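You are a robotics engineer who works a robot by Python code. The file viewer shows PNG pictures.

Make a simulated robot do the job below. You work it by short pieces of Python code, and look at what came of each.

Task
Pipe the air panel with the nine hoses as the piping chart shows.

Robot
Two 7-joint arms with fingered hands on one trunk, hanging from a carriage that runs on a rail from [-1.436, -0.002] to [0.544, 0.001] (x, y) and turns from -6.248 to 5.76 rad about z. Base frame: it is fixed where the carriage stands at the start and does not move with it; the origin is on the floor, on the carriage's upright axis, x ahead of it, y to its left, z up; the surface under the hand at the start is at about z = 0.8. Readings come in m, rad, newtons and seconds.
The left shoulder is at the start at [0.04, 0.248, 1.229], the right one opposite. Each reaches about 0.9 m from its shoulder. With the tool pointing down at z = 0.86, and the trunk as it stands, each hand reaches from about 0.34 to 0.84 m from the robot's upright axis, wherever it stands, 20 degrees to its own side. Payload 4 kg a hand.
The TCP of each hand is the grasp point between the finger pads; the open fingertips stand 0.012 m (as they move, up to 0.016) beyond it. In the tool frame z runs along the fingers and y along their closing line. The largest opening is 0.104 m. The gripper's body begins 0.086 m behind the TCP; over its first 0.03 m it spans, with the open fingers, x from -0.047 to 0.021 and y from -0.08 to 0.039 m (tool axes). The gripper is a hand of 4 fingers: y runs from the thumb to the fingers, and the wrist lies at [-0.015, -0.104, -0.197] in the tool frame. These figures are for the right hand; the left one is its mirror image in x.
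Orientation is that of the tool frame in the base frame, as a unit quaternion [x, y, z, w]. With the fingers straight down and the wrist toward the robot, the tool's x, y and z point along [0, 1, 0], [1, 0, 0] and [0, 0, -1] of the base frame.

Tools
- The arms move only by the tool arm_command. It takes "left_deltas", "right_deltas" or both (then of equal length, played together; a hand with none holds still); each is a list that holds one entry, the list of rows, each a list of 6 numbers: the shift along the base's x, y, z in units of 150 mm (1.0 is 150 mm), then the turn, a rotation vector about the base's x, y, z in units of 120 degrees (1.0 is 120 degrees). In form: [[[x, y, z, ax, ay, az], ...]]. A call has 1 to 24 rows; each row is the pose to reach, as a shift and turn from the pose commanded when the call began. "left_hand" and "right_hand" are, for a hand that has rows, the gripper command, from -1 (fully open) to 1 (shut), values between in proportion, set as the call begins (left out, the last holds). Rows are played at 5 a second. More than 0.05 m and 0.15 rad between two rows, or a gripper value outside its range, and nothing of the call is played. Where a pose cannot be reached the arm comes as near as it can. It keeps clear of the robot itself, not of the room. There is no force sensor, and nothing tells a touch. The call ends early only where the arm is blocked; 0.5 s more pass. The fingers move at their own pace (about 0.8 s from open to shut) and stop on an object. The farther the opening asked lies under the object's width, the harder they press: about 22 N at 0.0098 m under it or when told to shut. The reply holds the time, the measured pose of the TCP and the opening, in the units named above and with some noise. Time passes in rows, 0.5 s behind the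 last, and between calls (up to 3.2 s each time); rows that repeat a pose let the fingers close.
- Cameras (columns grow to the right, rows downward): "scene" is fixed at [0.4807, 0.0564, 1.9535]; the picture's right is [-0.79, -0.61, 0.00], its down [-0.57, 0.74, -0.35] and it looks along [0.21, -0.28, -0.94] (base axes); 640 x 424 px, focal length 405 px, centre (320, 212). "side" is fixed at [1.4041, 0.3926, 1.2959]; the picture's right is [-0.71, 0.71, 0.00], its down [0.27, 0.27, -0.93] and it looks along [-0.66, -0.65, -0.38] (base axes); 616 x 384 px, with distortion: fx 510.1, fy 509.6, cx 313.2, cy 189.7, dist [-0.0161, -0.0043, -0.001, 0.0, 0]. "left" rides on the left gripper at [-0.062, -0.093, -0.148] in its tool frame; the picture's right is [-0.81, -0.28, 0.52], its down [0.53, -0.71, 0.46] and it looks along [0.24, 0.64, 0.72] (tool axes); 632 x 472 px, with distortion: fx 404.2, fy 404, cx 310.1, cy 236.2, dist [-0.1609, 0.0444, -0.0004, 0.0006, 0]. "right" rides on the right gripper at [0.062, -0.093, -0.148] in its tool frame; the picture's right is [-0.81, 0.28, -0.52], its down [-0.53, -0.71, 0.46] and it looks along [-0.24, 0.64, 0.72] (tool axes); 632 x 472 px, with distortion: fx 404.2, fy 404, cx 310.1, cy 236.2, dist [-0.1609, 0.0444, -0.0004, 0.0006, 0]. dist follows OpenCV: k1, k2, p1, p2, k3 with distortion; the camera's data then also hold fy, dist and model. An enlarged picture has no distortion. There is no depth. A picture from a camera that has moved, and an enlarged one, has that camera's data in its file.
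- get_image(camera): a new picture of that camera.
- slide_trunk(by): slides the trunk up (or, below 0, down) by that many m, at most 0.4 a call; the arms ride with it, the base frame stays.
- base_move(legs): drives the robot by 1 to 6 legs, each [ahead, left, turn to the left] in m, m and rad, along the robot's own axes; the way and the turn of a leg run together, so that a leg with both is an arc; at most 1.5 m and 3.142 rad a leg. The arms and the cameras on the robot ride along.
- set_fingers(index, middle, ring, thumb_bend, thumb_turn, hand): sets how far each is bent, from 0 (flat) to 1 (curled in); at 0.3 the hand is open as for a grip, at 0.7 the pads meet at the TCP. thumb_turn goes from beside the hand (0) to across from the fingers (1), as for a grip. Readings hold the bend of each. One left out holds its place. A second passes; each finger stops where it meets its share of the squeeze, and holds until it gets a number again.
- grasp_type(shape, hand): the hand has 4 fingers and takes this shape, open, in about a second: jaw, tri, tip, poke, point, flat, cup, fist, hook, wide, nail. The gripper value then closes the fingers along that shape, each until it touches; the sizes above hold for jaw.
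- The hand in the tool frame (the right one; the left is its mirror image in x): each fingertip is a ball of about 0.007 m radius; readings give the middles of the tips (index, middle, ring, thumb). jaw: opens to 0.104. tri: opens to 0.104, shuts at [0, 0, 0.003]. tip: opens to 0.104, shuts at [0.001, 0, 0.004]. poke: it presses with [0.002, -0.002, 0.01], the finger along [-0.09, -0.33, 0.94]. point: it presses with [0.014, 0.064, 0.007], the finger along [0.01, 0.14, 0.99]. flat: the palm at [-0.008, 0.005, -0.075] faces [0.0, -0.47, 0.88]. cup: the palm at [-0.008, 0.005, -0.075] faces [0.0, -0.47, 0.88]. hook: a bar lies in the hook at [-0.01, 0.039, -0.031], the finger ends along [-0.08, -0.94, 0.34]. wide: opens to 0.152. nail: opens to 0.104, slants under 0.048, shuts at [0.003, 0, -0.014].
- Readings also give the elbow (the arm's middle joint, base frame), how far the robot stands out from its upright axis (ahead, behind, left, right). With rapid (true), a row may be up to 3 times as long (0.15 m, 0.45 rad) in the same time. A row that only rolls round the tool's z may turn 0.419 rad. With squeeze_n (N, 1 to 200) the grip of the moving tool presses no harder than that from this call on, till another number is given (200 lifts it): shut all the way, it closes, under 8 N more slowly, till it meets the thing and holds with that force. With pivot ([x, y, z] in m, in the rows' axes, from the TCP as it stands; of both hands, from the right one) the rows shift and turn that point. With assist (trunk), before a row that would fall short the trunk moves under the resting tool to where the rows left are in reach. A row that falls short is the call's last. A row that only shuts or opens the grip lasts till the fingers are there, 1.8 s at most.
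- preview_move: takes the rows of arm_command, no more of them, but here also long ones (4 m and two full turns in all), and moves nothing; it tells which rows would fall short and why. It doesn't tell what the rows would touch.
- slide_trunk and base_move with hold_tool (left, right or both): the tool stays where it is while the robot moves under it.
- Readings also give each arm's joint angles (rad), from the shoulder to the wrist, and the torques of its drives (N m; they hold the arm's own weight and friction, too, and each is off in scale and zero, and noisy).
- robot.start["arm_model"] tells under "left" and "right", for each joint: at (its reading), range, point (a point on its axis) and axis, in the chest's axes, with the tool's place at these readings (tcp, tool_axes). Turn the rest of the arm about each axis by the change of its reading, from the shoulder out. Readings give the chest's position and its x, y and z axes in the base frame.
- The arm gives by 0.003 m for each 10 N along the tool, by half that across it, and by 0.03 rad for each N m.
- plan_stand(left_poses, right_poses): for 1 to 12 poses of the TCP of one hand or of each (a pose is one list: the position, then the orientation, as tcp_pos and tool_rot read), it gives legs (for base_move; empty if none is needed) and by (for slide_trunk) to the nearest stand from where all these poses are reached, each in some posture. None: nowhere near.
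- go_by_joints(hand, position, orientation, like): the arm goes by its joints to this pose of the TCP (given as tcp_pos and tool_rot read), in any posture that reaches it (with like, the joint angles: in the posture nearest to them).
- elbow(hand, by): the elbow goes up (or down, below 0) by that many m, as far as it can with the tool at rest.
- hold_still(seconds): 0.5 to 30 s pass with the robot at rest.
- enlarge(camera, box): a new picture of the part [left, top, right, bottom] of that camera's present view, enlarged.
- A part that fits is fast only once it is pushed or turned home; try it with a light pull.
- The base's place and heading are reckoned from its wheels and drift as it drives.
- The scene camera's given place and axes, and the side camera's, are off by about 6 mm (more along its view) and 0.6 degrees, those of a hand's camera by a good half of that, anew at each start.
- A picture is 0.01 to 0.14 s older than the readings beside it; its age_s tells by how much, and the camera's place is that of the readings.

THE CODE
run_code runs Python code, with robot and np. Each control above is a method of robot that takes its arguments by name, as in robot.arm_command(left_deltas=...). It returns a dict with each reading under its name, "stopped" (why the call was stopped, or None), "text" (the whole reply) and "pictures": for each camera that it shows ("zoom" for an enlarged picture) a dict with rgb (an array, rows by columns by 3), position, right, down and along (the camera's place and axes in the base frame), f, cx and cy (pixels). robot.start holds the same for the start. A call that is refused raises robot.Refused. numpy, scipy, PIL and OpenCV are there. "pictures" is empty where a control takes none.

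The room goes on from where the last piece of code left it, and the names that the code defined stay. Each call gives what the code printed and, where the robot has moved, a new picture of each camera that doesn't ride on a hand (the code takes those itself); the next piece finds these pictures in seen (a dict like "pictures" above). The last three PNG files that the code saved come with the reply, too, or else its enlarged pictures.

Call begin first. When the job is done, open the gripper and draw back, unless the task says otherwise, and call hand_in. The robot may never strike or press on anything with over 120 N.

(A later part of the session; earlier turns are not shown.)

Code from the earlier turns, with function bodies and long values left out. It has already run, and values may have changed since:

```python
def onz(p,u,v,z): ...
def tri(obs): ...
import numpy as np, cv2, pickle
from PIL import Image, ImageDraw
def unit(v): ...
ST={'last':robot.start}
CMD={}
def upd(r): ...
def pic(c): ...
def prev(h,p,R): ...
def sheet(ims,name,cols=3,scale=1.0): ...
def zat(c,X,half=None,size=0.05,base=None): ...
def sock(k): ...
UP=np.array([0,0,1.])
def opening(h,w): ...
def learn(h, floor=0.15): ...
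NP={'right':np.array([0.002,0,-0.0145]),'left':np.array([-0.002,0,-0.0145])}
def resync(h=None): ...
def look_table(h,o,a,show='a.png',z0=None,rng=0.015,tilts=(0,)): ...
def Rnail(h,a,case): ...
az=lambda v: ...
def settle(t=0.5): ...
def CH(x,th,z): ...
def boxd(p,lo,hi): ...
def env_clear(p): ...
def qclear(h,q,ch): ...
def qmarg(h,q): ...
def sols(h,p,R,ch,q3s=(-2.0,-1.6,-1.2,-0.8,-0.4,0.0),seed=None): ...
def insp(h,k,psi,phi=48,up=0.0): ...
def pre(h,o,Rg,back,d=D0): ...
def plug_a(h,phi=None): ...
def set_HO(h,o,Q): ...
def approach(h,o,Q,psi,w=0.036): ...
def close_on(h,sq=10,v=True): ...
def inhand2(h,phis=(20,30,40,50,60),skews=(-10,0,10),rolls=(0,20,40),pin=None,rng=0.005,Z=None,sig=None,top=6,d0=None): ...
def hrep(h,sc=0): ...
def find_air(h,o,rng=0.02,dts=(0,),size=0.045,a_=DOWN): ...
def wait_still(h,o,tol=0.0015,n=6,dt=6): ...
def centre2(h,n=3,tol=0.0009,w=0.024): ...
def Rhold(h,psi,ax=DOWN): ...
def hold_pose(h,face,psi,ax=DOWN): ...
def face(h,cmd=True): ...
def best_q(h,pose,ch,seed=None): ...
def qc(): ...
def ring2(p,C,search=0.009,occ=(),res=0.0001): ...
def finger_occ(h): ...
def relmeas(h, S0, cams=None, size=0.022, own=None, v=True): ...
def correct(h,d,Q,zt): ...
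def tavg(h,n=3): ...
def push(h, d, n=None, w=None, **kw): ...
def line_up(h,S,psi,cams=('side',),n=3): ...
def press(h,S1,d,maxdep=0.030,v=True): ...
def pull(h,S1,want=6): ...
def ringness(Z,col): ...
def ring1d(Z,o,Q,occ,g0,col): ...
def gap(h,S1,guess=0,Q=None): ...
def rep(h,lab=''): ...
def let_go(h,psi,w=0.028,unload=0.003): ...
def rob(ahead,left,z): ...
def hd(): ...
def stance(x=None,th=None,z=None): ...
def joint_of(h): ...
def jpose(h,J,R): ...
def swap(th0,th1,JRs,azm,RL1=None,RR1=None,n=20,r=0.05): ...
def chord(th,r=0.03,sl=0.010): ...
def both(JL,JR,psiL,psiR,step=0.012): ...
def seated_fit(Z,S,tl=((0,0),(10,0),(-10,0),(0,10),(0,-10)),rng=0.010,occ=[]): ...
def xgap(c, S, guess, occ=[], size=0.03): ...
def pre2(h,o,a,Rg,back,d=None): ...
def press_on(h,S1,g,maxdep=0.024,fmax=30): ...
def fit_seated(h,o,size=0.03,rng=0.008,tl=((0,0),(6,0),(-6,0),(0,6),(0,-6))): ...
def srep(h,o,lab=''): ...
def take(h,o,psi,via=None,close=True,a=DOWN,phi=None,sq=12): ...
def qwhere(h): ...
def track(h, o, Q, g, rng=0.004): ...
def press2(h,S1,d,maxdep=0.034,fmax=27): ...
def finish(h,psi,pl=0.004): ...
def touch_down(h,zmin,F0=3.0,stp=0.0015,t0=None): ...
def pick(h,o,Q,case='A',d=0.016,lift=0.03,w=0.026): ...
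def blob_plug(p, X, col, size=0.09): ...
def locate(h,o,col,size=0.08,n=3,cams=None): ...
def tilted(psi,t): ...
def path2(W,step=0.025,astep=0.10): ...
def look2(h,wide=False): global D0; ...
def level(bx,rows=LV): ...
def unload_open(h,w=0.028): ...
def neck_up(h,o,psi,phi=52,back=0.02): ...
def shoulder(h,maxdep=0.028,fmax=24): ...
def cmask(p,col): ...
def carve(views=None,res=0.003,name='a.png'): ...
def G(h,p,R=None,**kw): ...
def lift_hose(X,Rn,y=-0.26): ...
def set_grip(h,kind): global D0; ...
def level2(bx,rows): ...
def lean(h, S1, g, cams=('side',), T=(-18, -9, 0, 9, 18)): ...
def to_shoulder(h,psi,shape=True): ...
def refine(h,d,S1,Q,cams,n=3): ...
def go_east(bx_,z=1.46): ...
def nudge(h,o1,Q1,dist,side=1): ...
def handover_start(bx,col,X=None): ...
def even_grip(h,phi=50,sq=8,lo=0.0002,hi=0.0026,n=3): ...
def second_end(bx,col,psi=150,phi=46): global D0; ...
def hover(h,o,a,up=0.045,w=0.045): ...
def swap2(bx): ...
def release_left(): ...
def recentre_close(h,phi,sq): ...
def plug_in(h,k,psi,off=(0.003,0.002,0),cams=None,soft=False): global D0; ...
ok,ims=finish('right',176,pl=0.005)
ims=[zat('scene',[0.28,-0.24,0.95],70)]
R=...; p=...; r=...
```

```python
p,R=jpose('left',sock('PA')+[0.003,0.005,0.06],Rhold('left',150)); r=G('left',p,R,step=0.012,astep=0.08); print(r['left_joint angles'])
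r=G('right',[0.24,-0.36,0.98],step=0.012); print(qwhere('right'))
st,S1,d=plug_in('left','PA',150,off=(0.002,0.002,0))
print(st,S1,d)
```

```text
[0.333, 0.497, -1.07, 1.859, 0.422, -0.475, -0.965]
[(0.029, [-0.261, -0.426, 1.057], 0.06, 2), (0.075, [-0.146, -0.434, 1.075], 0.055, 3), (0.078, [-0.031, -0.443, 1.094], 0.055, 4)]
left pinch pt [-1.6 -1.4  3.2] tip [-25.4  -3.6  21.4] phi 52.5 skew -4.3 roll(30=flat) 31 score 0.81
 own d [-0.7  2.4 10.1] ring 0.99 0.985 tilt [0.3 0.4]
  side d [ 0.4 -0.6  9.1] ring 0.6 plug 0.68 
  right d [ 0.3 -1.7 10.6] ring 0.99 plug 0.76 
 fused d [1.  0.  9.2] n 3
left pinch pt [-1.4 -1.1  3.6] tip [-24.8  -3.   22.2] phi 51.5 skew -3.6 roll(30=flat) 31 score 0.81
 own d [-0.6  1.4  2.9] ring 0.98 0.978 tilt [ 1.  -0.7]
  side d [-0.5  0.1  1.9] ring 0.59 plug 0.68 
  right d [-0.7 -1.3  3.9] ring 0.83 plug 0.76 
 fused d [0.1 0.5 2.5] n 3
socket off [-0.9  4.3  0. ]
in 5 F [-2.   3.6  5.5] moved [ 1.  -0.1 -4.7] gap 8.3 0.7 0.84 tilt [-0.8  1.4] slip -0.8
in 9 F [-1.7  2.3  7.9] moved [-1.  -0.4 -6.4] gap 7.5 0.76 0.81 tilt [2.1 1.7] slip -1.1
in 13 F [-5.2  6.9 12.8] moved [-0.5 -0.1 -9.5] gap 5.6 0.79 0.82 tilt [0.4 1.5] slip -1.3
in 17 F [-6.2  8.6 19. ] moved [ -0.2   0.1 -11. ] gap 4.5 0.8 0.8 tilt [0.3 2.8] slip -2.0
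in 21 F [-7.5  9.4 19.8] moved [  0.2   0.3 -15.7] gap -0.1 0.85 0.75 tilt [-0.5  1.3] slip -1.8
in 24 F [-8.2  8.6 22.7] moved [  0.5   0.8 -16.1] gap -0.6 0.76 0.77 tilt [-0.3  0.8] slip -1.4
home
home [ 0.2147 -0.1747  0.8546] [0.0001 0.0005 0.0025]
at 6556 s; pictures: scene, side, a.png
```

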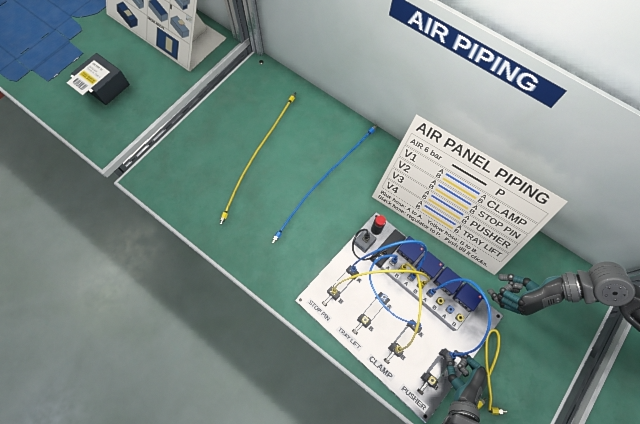

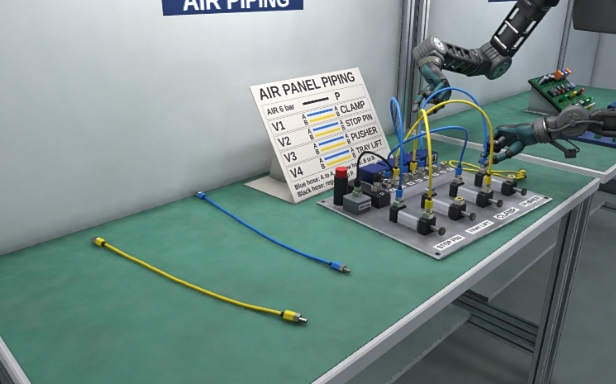

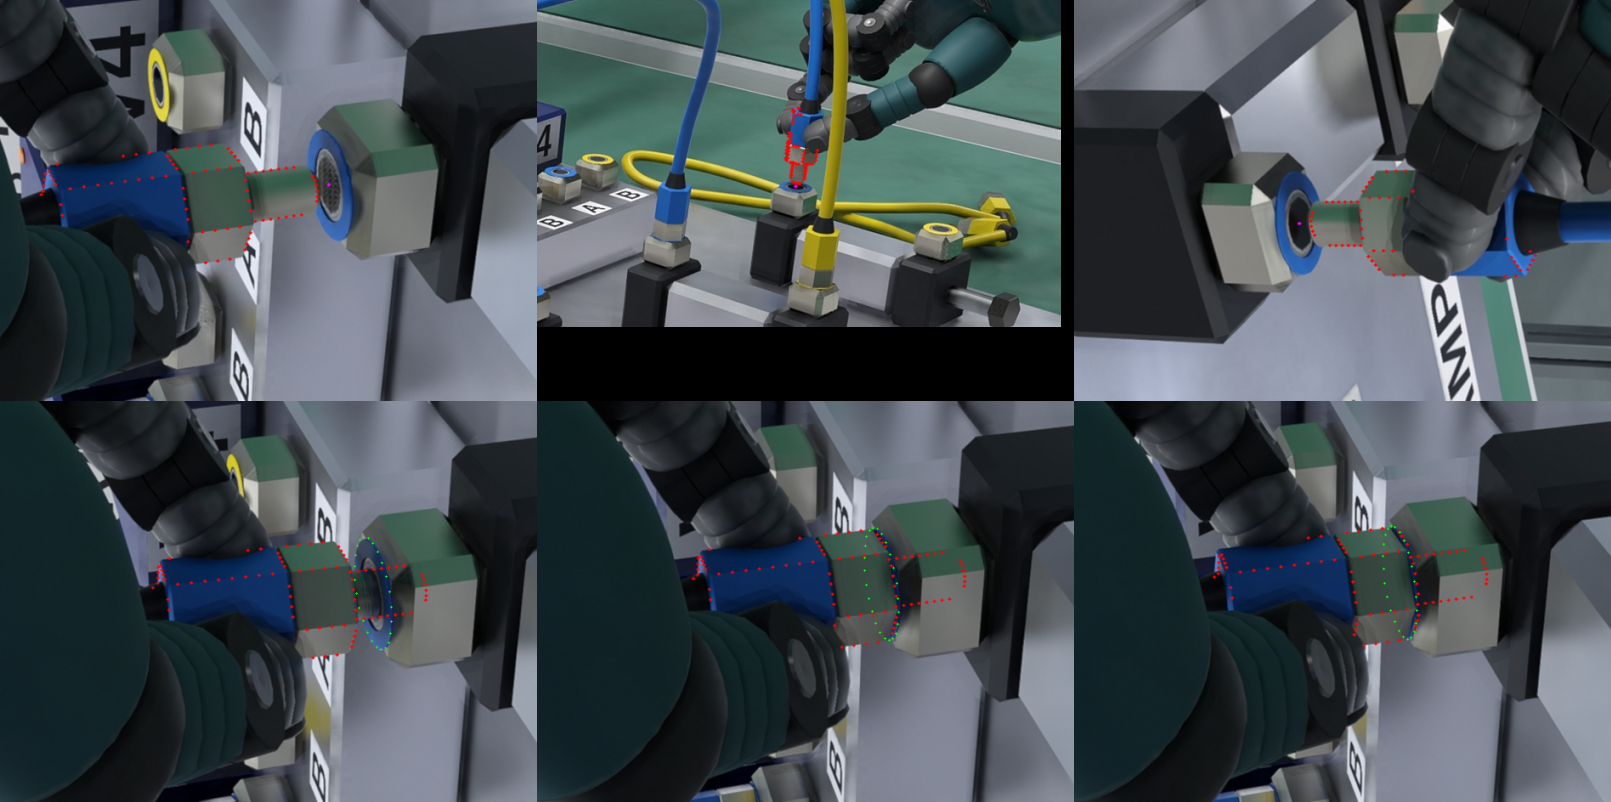

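```python
ok,ims=finish('left',150,pl=0.006); print(ok)
G('left',[0.15,-0.08,1.0],step=0.015)
sheet(ims,'b.png',2,scale=0.7)
carve()
```

```text
pull F [ 5.  -4.7 -8.2] gap 0.3 0.78 0.76 tilt [ 2.  -1.6]
free gap 0.2 0.8 0.83 tilt [-0.2  2. ]
True
at 6565 s; pictures: scene, side, b.png
```

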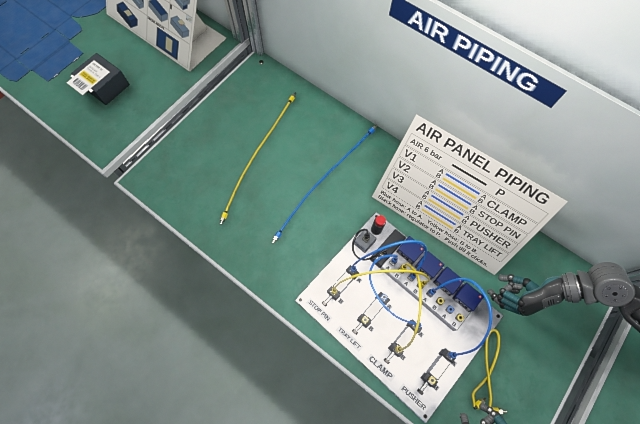

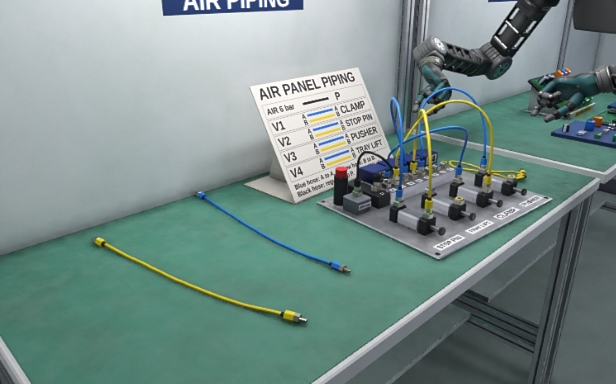

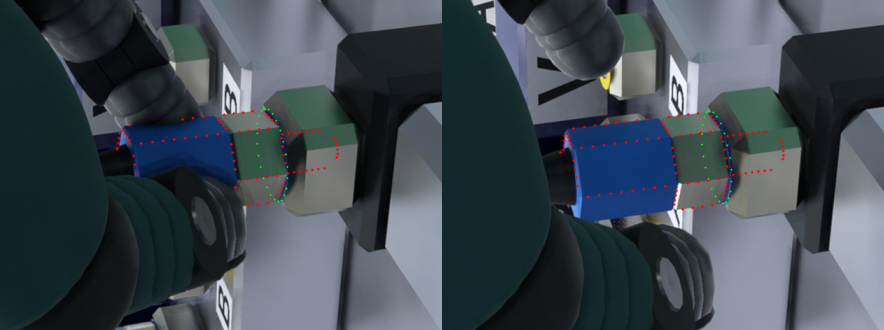

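```python
top,fr=carve(); Image.fromarray(np.vstack([top,fr])).save('a.png')
Zs=zat('side',[0.11,-0.22,0.81],32); Zc=zat('scene',[0.10,-0.2,0.81],40); L=pic('left'); Rr=pic('right')
sheet([Zs,Zc,L,Rr],'b.png',2)
```

```text
at 6565 s; pictures: a.png, b.png
```

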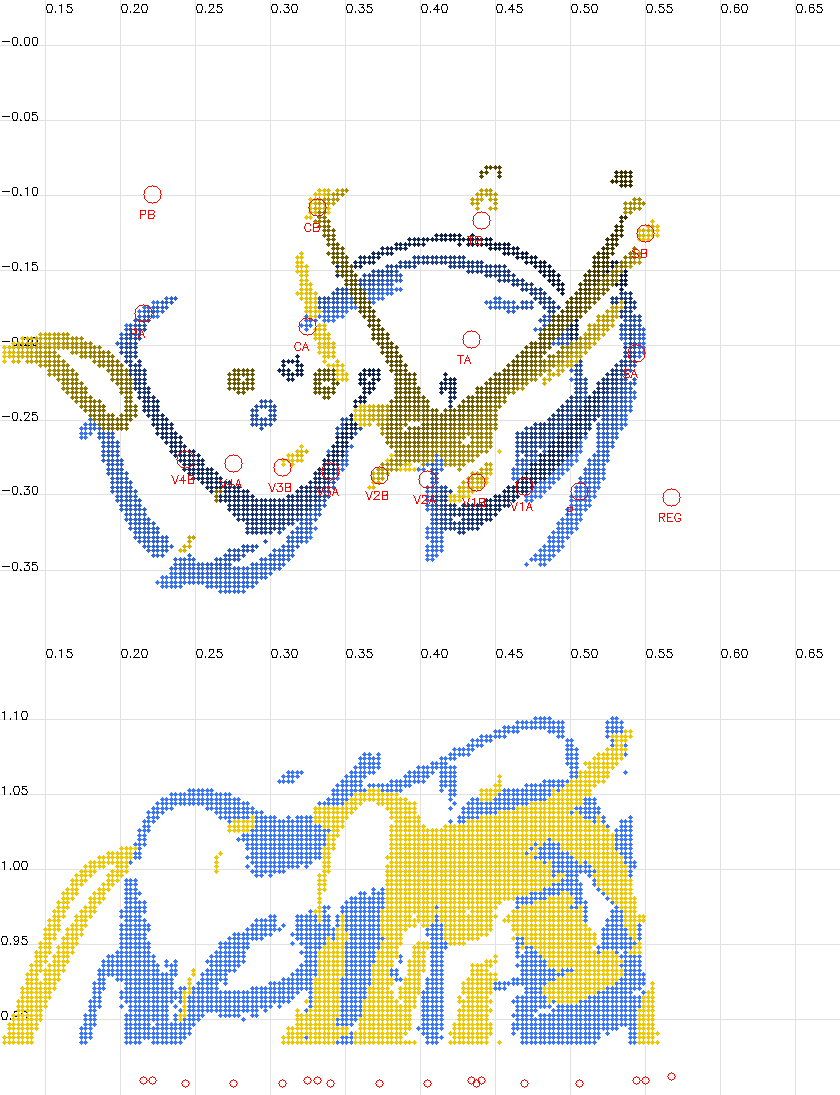

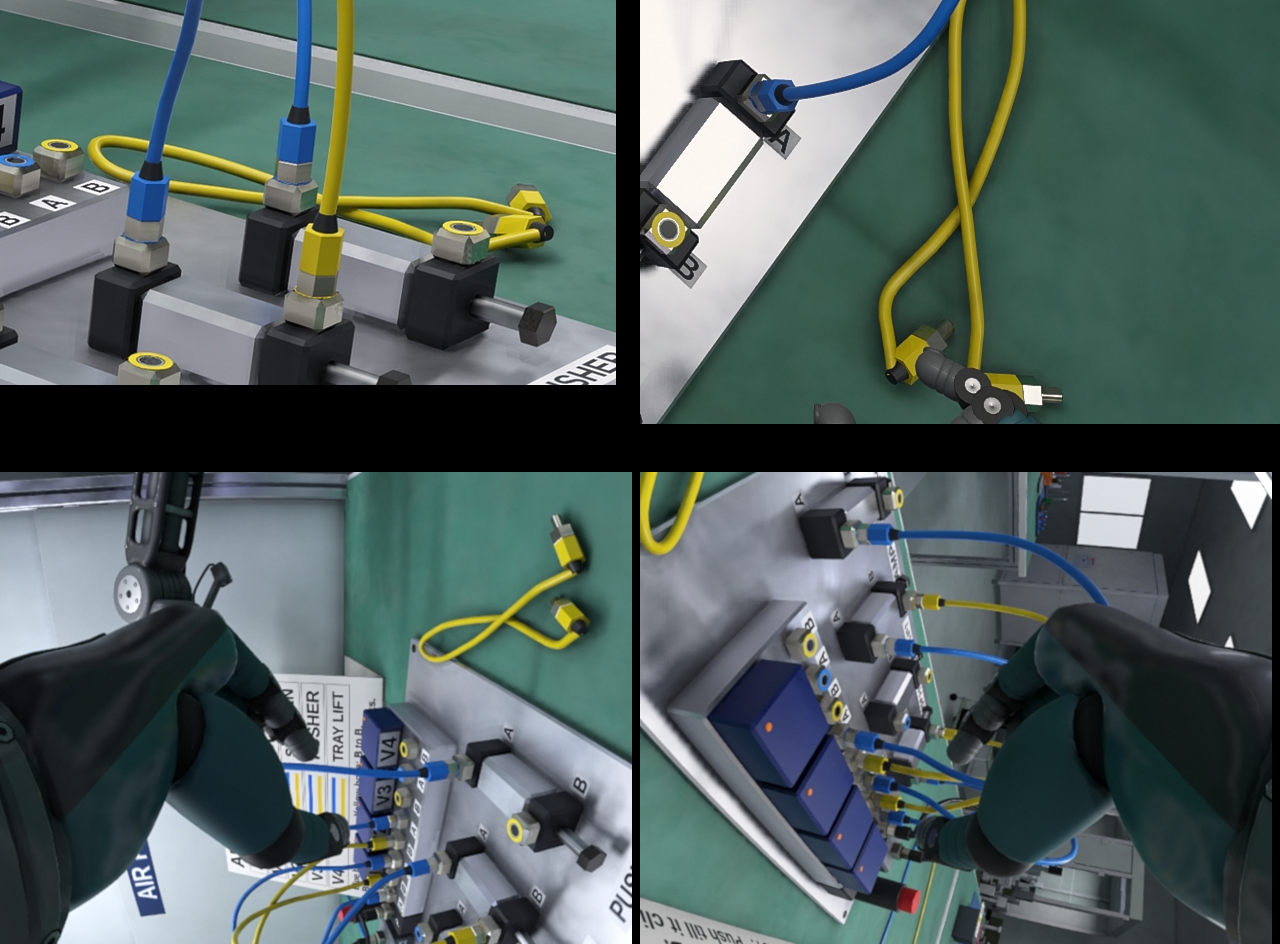

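```python
print(NP)
print([j['range'] for j in robot.start['arm_model']['left']['joints']] if 'joints' in robot.start['arm_model']['left'] else robot.start['arm_model']['left'])
G('left',[0.17,-0.02,1.0],step=0.015)
Zc=zat('scene',[0.09,-0.16,0.81],36); Zl=zat('left',[0.09,-0.16,0.81],size=0.06)
sheet([Zc,Zl],'b.png',2,scale=1.3)
```

```text
{'right': array([ 0.002 ,  0.    , -0.0145]), 'left': array([-0.002 ,  0.    , -0.0145])}
{'at': [0.61017, -0.13142, -0.6346, 1.96332, -0.14015, -2.00922, 0.57578], 'range': [[-1.15192, 2.96706], [-0.40143, 2.56563], [-2.56563, 2.56563], [0.03491, 2.51327], [-2.86234, 2.86234], [-2.00713, 2.00713], [-3.00197, 3.00197]], 'point': [[0.04, 0.1765, 0.0], [0.04, 0.2483, 0.0], [0.0953, 0.2355, -0.0791], [0.2433, 0.1877, -0.2475], [0.3062, 0.1216, -0.1748], [0.3902, 0.0038, 0.0154], [0.4232, 0.0038, -0.0285]], 'axis': [[0.0, -1.0, 0.0], [0.8195, 0.0, 0.573], [-0.5681, 0.131, 0.8125], [-0.5463, -0.7983, -0.2533], [-0.3514, 0.493, -0.7959], [-0.4348, -0.8388, -0.3276], [-0.6016, -0.0002, 0.7988]], 'slides': [False, False, False, False, False, False, False], 'tcp': [0.4945, -0.0112, -0.1819], 'tool_axes': [[-0.0002, 1.0, 0.0001], [1.0, 0.0002, -0.0003], [-0.0003, 0.0001, -1.0]]}
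at 6567 s; pictures: scene, side, b.png
```

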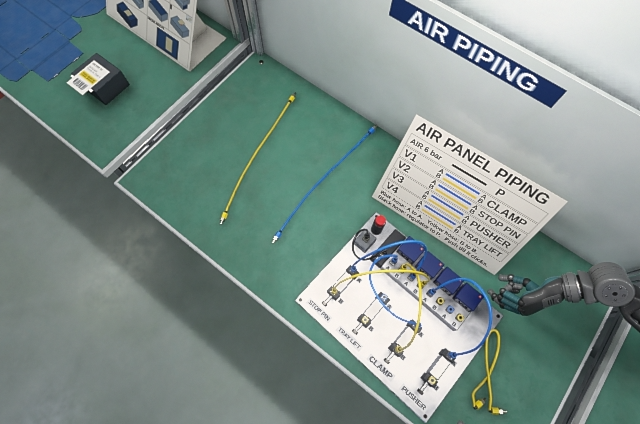

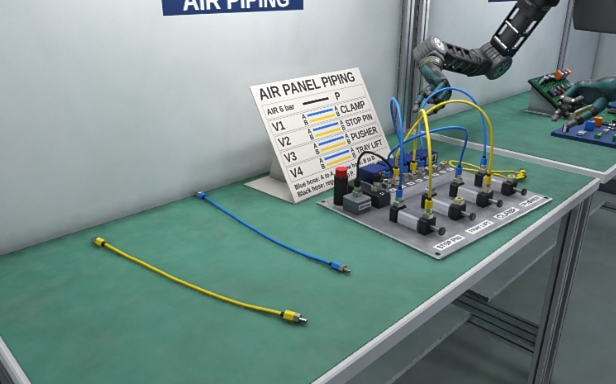

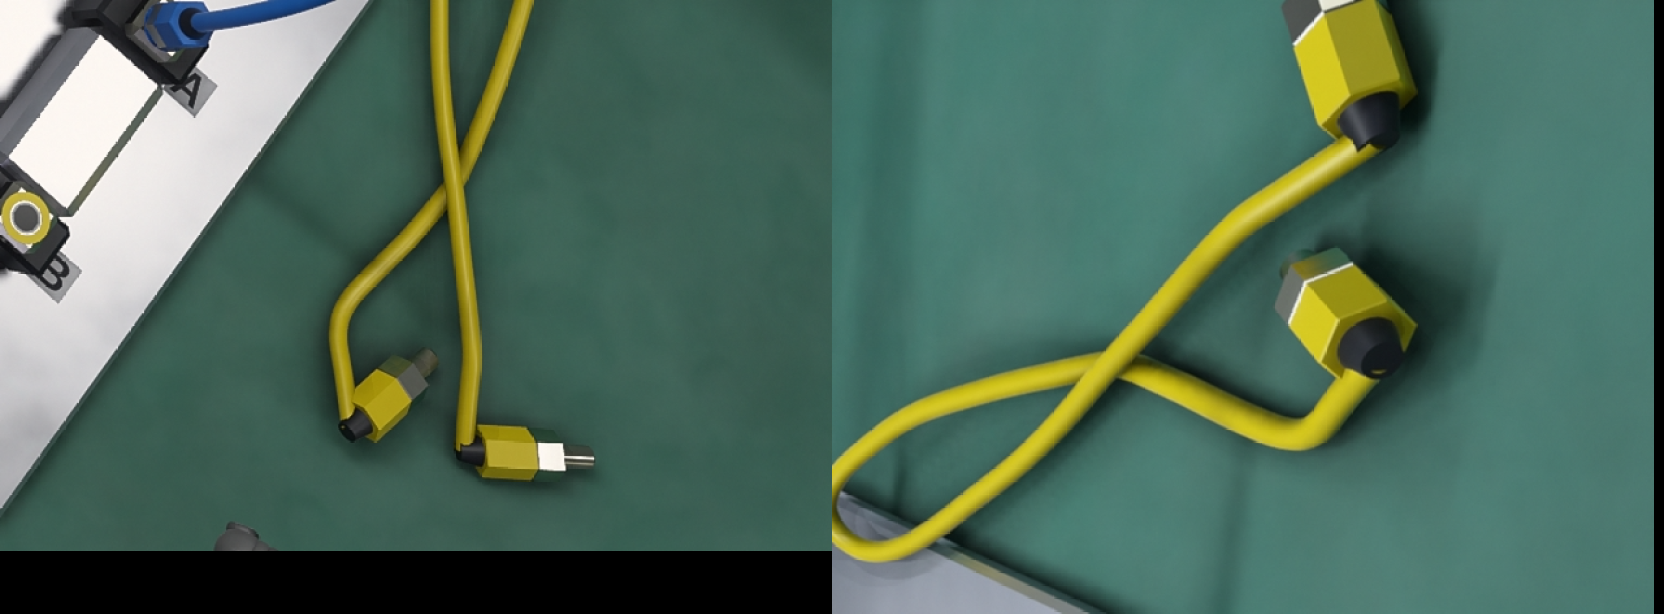

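```python
k=1/1.3
j1=onz(Zc,538*k,455*k,0.807); t1=onz(Zc,594*k,459*k,0.807); n1=onz(Zc,462*k,452*k,0.807); a1=unit(t1-n1); print(j1,az(a1))
n2,e=tri([(Zc,346*k,430*k),(Zl,(1378-832)*k,362*k)]); t2,e2=tri([(Zc,432*k,355*k),(Zl,(1290-832)*k,262*k)]); print(n2,e,t2,e2,unit(t2-n2),az(t2-n2))
rng_=np.random.default_rng(0)
seeds=[[0.26,0.15,-0.72,1.56,-0.35,-1.52,s] for s in (-2.5,-1.2,0,1.36,2.5)]
for h in ('left','right'):
  for case in 'AB':
    Rn=Rnail(h,a1,case); g=j1-a1*0.016-Rn@NP[h]; g[2]=0.7915; best=[]
    for x_ in (-0.5,-0.42,-0.34,-0.26):
        for th in (-55,-40,-25,-10,5,20):
            for sd in seeds:
                q,e_,m,c=best_q(h,(g,Rn),CH(x_,th,1.34),sd)
                if e_<0.001: best.append((round(min(m/5,c),3),x_,th,q,m,c))
    best.sort(reverse=True); print(h,case); [print('  ',b) for b in best[:3]]
```

```text
[ 0.0343 -0.1483  0.807 ] -145.3
[ 0.093  -0.1141  0.8128] [0.0016, 0.0016] [ 0.0771 -0.1541  0.801 ] [0.0014, 0.0014] [-0.3565 -0.8958 -0.2653] -111.7
left A
   (0.05, -0.26, -55, [0.44, 0.6, -1.11, 1.63, 1.18, -1.76, -2.24], 0.25, 0.067)
   (0.046, -0.34, -55, [0.49, 0.67, -1.06, 1.52, 1.21, -1.78, -2.42], 0.23, 0.067)
   (0.042, -0.42, -55, [0.57, 0.69, -1.03, 1.33, 1.22, -1.79, -2.62], 0.21, 0.067)
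left B
   (0.092, -0.26, 5, [0.74, 0.16, -1.77, 1.58, 0.25, -0.82, 0.8], 0.56, 0.092)
   (0.092, -0.26, 5, [0.39, 0.16, -1.39, 1.58, 0.18, -0.89, 0.38], 0.56, 0.092)
   (0.092, -0.26, -10, [0.62, 0.38, -1.62, 1.74, 0.1, -0.91, 0.92], 0.78, 0.092)
right A
   (0.054, -0.42, 20, [0.05, 0.58, -0.7, 1.79, -0.11, -1.74, 2.01], 0.27, 0.054)
   (0.052, -0.26, 20, [-0.46, 0.39, -0.58, 2.06, -0.55, -1.74, 1.97], 0.27, 0.052)
   (0.049, -0.5, -10, [0.59, -0.01, -1.01, 1.0, -0.15, -1.45, 1.72], 0.39, 0.049)
right B
   (0.087, -0.26, 20, [0.84, 1.2, -1.84, 1.93, 1.76, -0.55, -1.51], 0.58, 0.087)
   (0.087, -0.34, 5, [0.31, 0.63, -0.77, 1.52, 1.35, -1.37, -1.66], 0.64, 0.087)
   (0.087, -0.34, -10, [0.93, 0.45, -1.61, 1.25, 1.8, -1.12, -1.75], 0.85, 0.087)
at 6567 s; pictures: none, as the robot has not moved
```

```python
Rn=Rnail('right',a1,'A'); g=j1-a1*0.012-Rn@NP['right']; g[2]=0.7915
for x_,th,z_ in ((-0.42,20,1.34),(-0.42,10,1.34),(-0.46,10,1.34),(-0.46,0,1.34),(-0.46,10,1.40),(-0.40,0,1.40),(-0.5,20,1.36)):
    print(x_,th,z_,best_q('right',(g,Rn),CH(x_,th,z_),[0.3,0.3,-0.8,1.5,-0.1,-1.6,1.9]),best_q('right',(g+UP*0.15,Rn),CH(x_,th,z_),[0.3,0.3,-0.8,1.5,-0.1,-1.6,1.9]))
print(ST['last']['right_joint angles'],CMD['left'][0])
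```

```text
-0.42 20 1.34 ([0.04, 0.59, -0.7, 1.8, -0.11, -1.74, 2.02], np.float64(0.0001), 0.27, 0.055) ([-0.13, 0.17, -0.24, 2.18, -0.56, -1.95, 1.35], np.float64(0.0), 0.05, -0.012)
-0.42 10 1.34 ([0.19, 0.45, -0.82, 1.68, -0.16, -1.71, 1.91], np.float64(0.0001), 0.3, 0.027) ([0.06, 0.2, -0.45, 2.04, -0.48, -1.97, 1.39], np.float64(0.0), 0.03, -0.009)
-0.46 10 1.34 ([0.27, 0.41, -0.81, 1.56, -0.14, -1.66, 1.86], np.float64(0.0), 0.34, 0.024) ([0.21, 0.29, -0.51, 1.92, -0.32, -1.98, 1.48], np.float64(0.0), 0.03, 0.007)
-0.46 0 1.34 ([0.39, 0.25, -0.92, 1.4, -0.17, -1.61, 1.79], np.float64(0.0), 0.4, 0.021) ([0.48, 0.31, -0.84, 1.77, -0.09, -1.97, 1.64], np.float64(0.0), 0.04, 0.042)
-0.46 10 1.4 ([0.28, 0.35, -0.84, 1.35, -0.17, -1.51, 1.92], np.float64(0.0002), 0.5, 0.077) ([0.31, 0.47, -0.76, 1.8, -0.08, -1.88, 1.78], np.float64(0.0), 0.13, 0.095)
-0.4 0 1.4 ([0.27, 0.27, -0.97, 1.39, -0.24, -1.53, 1.9], np.float64(0.0002), 0.48, 0.068) ([0.31, 0.37, -0.9, 1.84, -0.17, -1.9, 1.75], np.float64(0.0), 0.1, 0.084)
-0.5 20 1.36 ([0.21, 0.52, -0.69, 1.52, -0.07, -1.6, 1.93], np.float64(0.0), 0.4, 0.054) ([0.25, 0.62, -0.57, 1.91, 0.03, -1.95, 1.8], np.float64(0.0), 0.05, 0.08)
[-0.07, 0.583, -0.023, 1.944, 1.33, -1.012, -1.984] [ 0.17 -0.02  1.  ]
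at 6567 s; pictures: none, as the robot has not moved
```

```python
stance(None,None,1.45)
G('right',[0.17,-0.29,1.17],step=0.025); G('left',[0.15,0.08,1.15],step=0.025)
stance(-0.42,5); print(CMD['right'][0],CMD['left'][0])
upd(robot.grasp_type(shape='nail',hand='right')); upd(robot.grasp_type(shape='nail',hand='left'))
Rn=Rnail('right',a1,'A'); g=j1-a1*0.012-Rn@NP['right']
print(prev('right',np.r_[g[:2],1.0],Rn), ST['last']['right_joint angles'])
```

```text
stance [-0.206, 0.0006, -0.249] 1.4505 [0.346, 0.076]
NOT MOVED left hand would fall short: row 2 (row 2: joint 4 at its end (1 is at the shoulder); short by 0.053 m and 0.0 rad; the last pose is in reach with the trunk moved by 0.05 m; with assist the robot looks for a place from which the rows are in reach)
left fingertips at the last pose, as now bent (base frame): [[0.143, 0.057, 1.149], [0.125, 0.099, 1.186], [0.13, 0.101, 1.203], [0.163, 0.098, 1.147]]
Traceback (most recent call last):
  File "code690", line 2, in <module>
    G('right',[0.17,-0.29,1.17],step=0.025); G('left',[0.15,0.08,1.15],step=0.025)
                                             ~^^^^^^^^^^^^^^^^^^^^^^^^^^^^^^^^^^^^
  File "code624", line 3, in G
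    if r is None or r['bad']: raise RuntimeError('move of '+h+' failed')
                              ^^^^^^^^^^^^^^^^^^^^^^^^^^^^^^^^^^^^^^^^^^
RuntimeError: move of left failed
at 6571 s; pictures: scene, side
```

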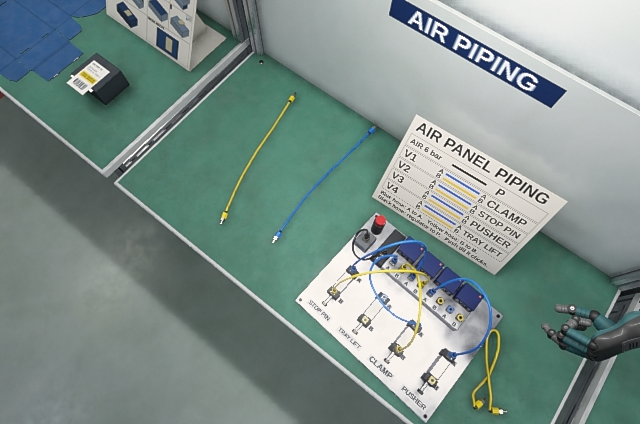

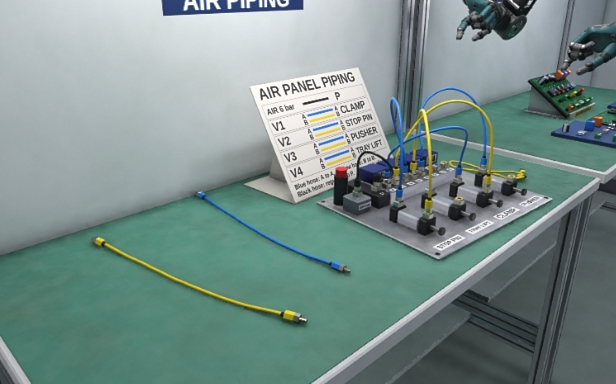

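```python
G('left',[0.25,0.07,1.15],step=0.025)
stance(-0.42,5); print(CMD['right'][0],CMD['left'][0])
upd(robot.grasp_type(shape='nail',hand='right')); upd(robot.grasp_type(shape='nail',hand='left'))
Rn=Rnail('right',a1,'A'); g=j1-a1*0.012-Rn@NP['right']
print(prev('right',np.r_[g[:2],1.0],Rn), ST['last']['right_joint angles'])
```

```text
stance [-0.4199, 0.0045, 0.092] 1.4495 [0.426, 0.155]
[ 0.0329 -0.1472  1.1709] [-0.0103  0.2175  1.1514]
every row is in reach
right fingertips at the last pose, as now bent (base frame): [[0.075, -0.187, 0.997], [0.033, -0.144, 1.047], [0.018, -0.151, 1.055], [0.008, -0.093, 0.998]] [-0.26, 0.602, 0.047, 2.363, 1.171, -1.054, -1.679]
at 6579 s; pictures: scene, side
```

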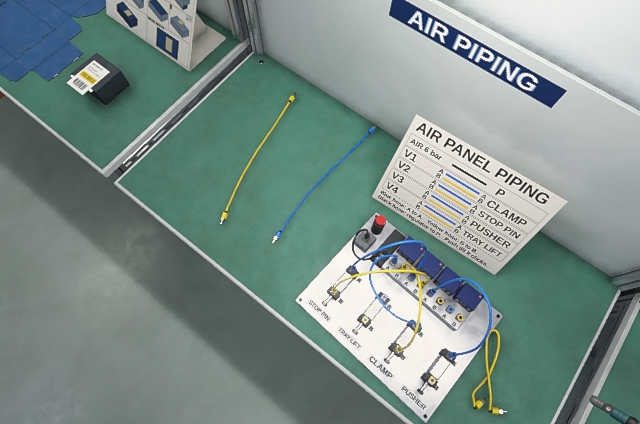

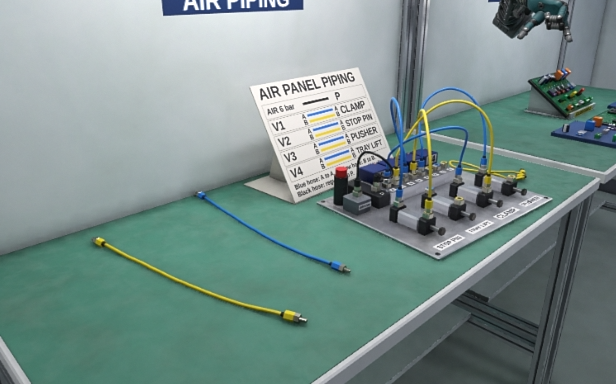

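```python
r=G('right',np.r_[g[:2],1.02],Rn,step=0.03,astep=0.14,grip=opening('right',0.045)); print(r['right_joint angles'],qwhere('right'))
stance(None,None,1.41); ST['col']='B'
r=G('right',np.r_[g[:2],0.84],step=0.02); learn('right'); settle(0.6); learn('right'); print(r['right_joint angles'],qwhere('right'))
o1,Q1,s,im=look_table('right',j1,a1,z0=0.807,show=None); print(az(Q1[:,2]))
sheet([im,pic('right')],'a.png',2)
```

```text
[-0.007, -0.031, -0.389, 1.916, -0.682, -1.768, 1.244] [(0.095, [-0.334, -0.219, 1.125], 0.06, 2), (0.136, [-0.234, -0.168, 1.156], 0.055, 3), (0.192, [-0.341, -0.226, 1.222], 0.06, 1)]
stance [-0.4165, -0.0049, 0.09] 1.4104999999999999 [0.405, 0.06]
[0.112, 0.23, -0.67, 1.548, -0.386, -1.587, 1.714] [(0.066, [-0.292, -0.294, 1.096], 0.06, 2), (0.076, [-0.205, -0.219, 1.077], 0.055, 3), (0.13, [-0.118, -0.144, 1.059], 0.055, 4)]
plug [ 0.0294 -0.1523  0.8082] moved [-5.  -4.   1.2] axis [-0.83 -0.56  0.02] corner tilt 1 score 0.87
-146.1
at 6593 s; pictures: scene, side, a.png
```

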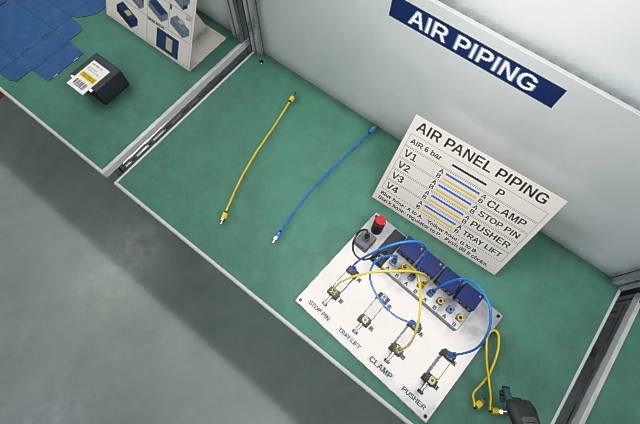

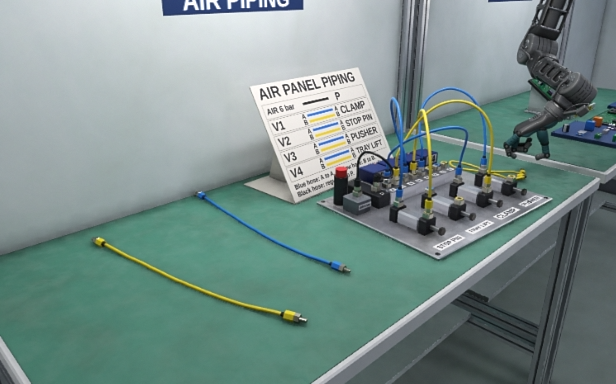

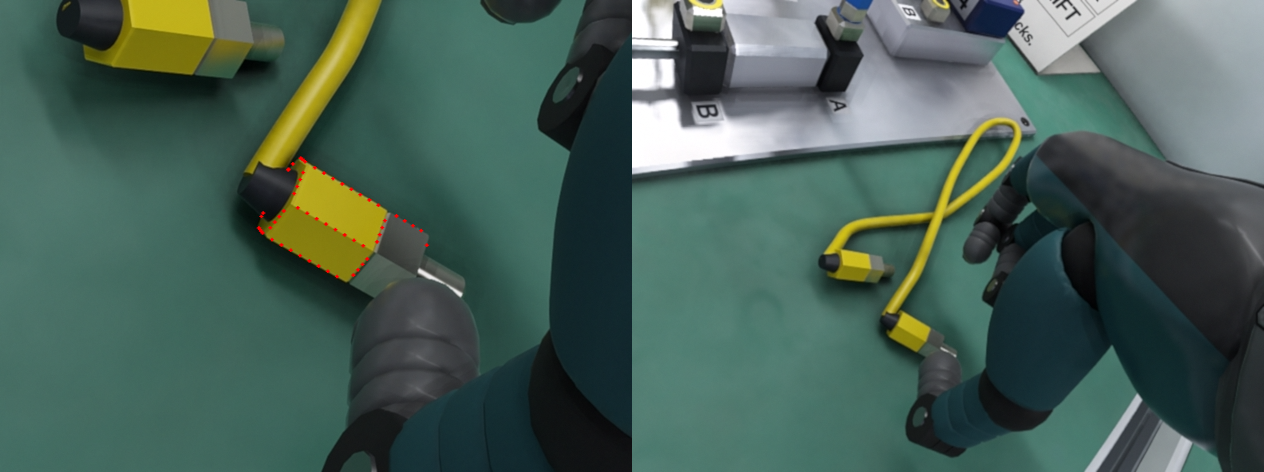

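```python
pick('right',o1,Q1,d=0.011,w=0.026,lift=0.04)
print(ST['last']['right_fingertips'])
sheet([zat('right',joint_of('right'),size=0.05),pic('right'),zat('side',joint_of('right')+[0.05,-0.05,0],40)],'a.png',3,scale=0.85)
```

```text
pick F [-1.9 -1.   5.2] dz 0.1 opening 0.0113 0.0056
[[0.004, 0.0088, -0.0131], [-0.0083, -0.0036, -0.0581], [-0.0253, -0.0036, -0.0662], [0.0038, -0.0144, -0.0145]]
at 6606 s; pictures: scene, side, a.png
```

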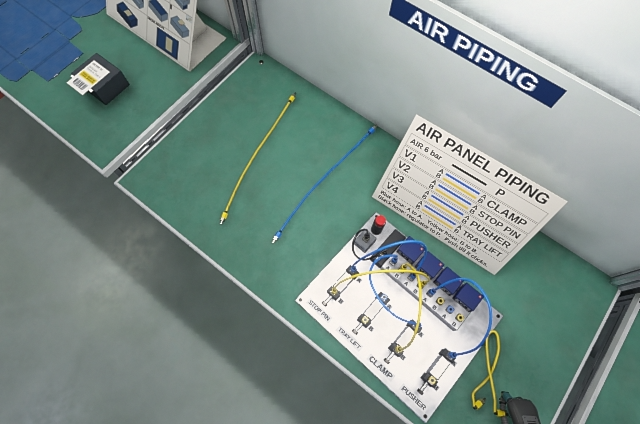

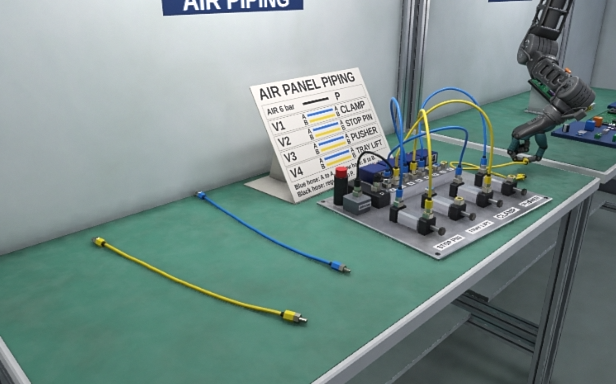

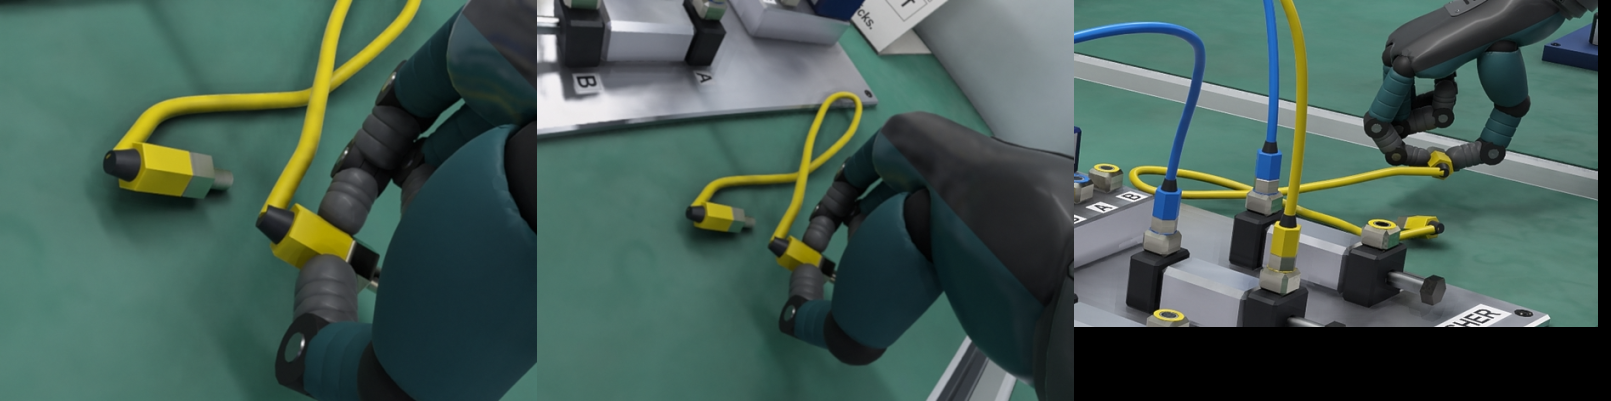

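```python
r=G('right',CMD['right'][0]+[0.01,-0.02,0.10],step=0.008); print(r['right_joint angles'])
ims=[zat('side',joint_of('right')+[0.03,-0.05,-0.08],55),pic('right')]
stance(None,None,1.53); settle(2)
ims+=[zat('side',joint_of('right')+[0.03,-0.05,-0.12],55),pic('right')]; print(joint_of('right'),ST['last']['right_fingertips'])
sheet(ims,'a.png',2)
```

```text
[0.112, 0.302, -0.6, 1.815, -0.344, -1.785, 1.588]
stance [-0.4165, -0.0049, 0.09] 1.5295 [0.475, 0.191]
[ 0.0682 -0.1554  1.0619] [[0.004, 0.0088, -0.0131], [-0.0083, -0.0036, -0.0581], [-0.0253, -0.0036, -0.0662], [0.0038, -0.0144, -0.0145]]
at 6616 s; pictures: scene, side, a.png
```

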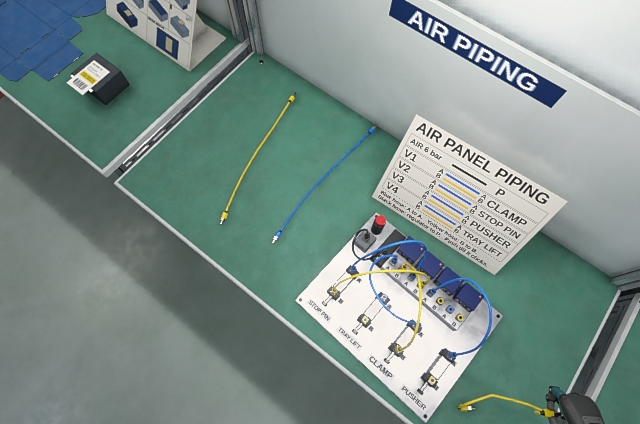

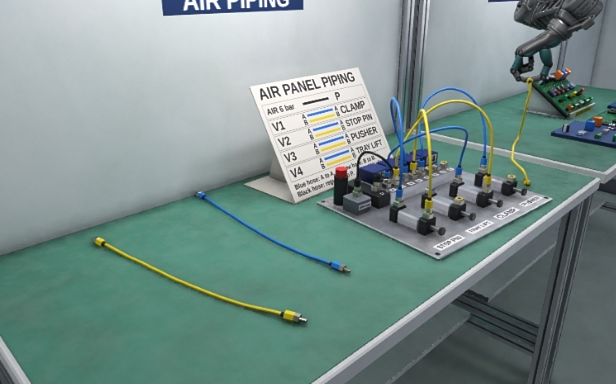

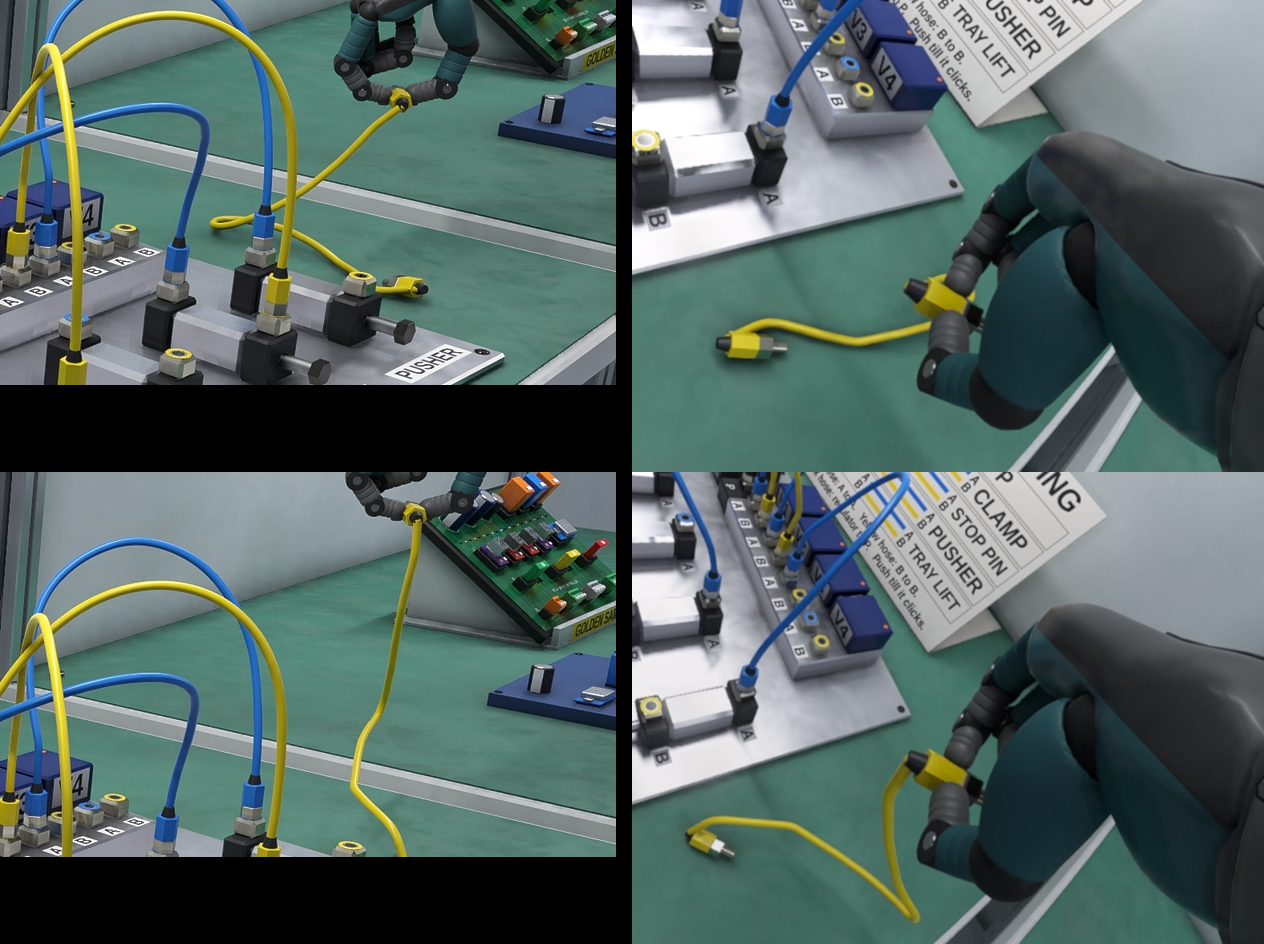

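```python
Zc=zat('scene',[0.12,-0.12,0.81],36); Zr=zat('right',[0.13,-0.11,0.81],size=0.05)
sheet([Zc,Zr],'b.png',2,scale=1.0)
```

```text
at 6618 s; pictures: b.png
```

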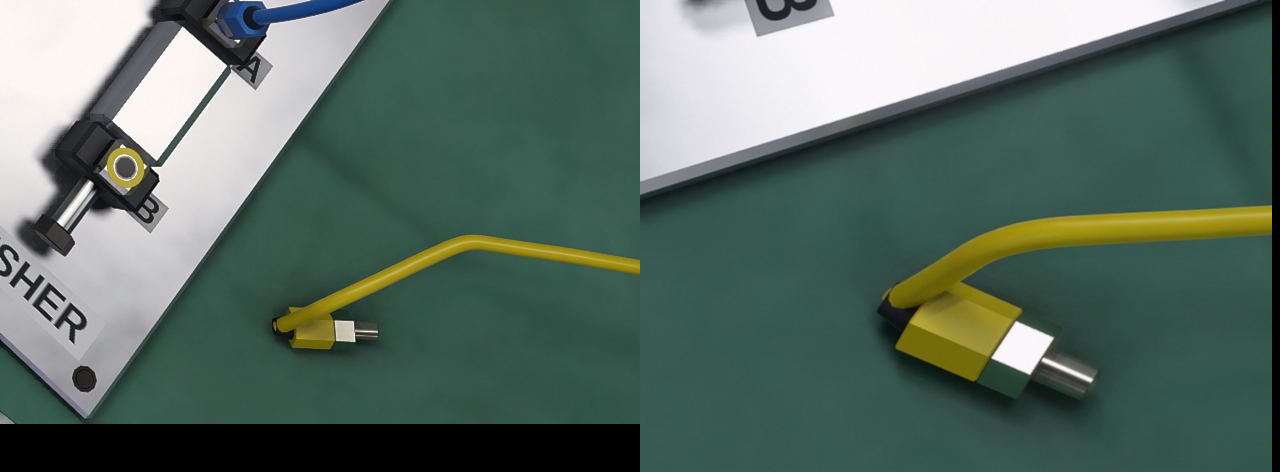

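```python
G('right',CMD['right'][0]+[0.0,-0.02,0.0],step=0.008)
ims=[]
stance(None,None,1.60); settle(2); ims.append(zat('side',[0.08,-0.15,0.97],75))
stance(None,None,1.70); settle(4); ims.append(zat('side',[0.08,-0.15,1.0],85)); ims.append(pic('right')); ims.append(zat('side',[0.07,-0.16,0.88],32))
print(joint_of('right'),ST['last']['right_fingertips'])
sheet(ims,'a.png',2)
```

```text
stance [-0.4165, -0.0049, 0.09] 1.6004999999999998 [0.521, 0.225]
stance [-0.4165, -0.0049, 0.09] 1.6404999999999998 [0.548, 0.224]
[ 0.0685 -0.174   1.1745] [[0.004, 0.0088, -0.0131], [-0.0083, -0.0036, -0.0581], [-0.0253, -0.0036, -0.0662], [0.0038, -0.0144, -0.0145]]
at 6631 s; pictures: scene, side, a.png
```

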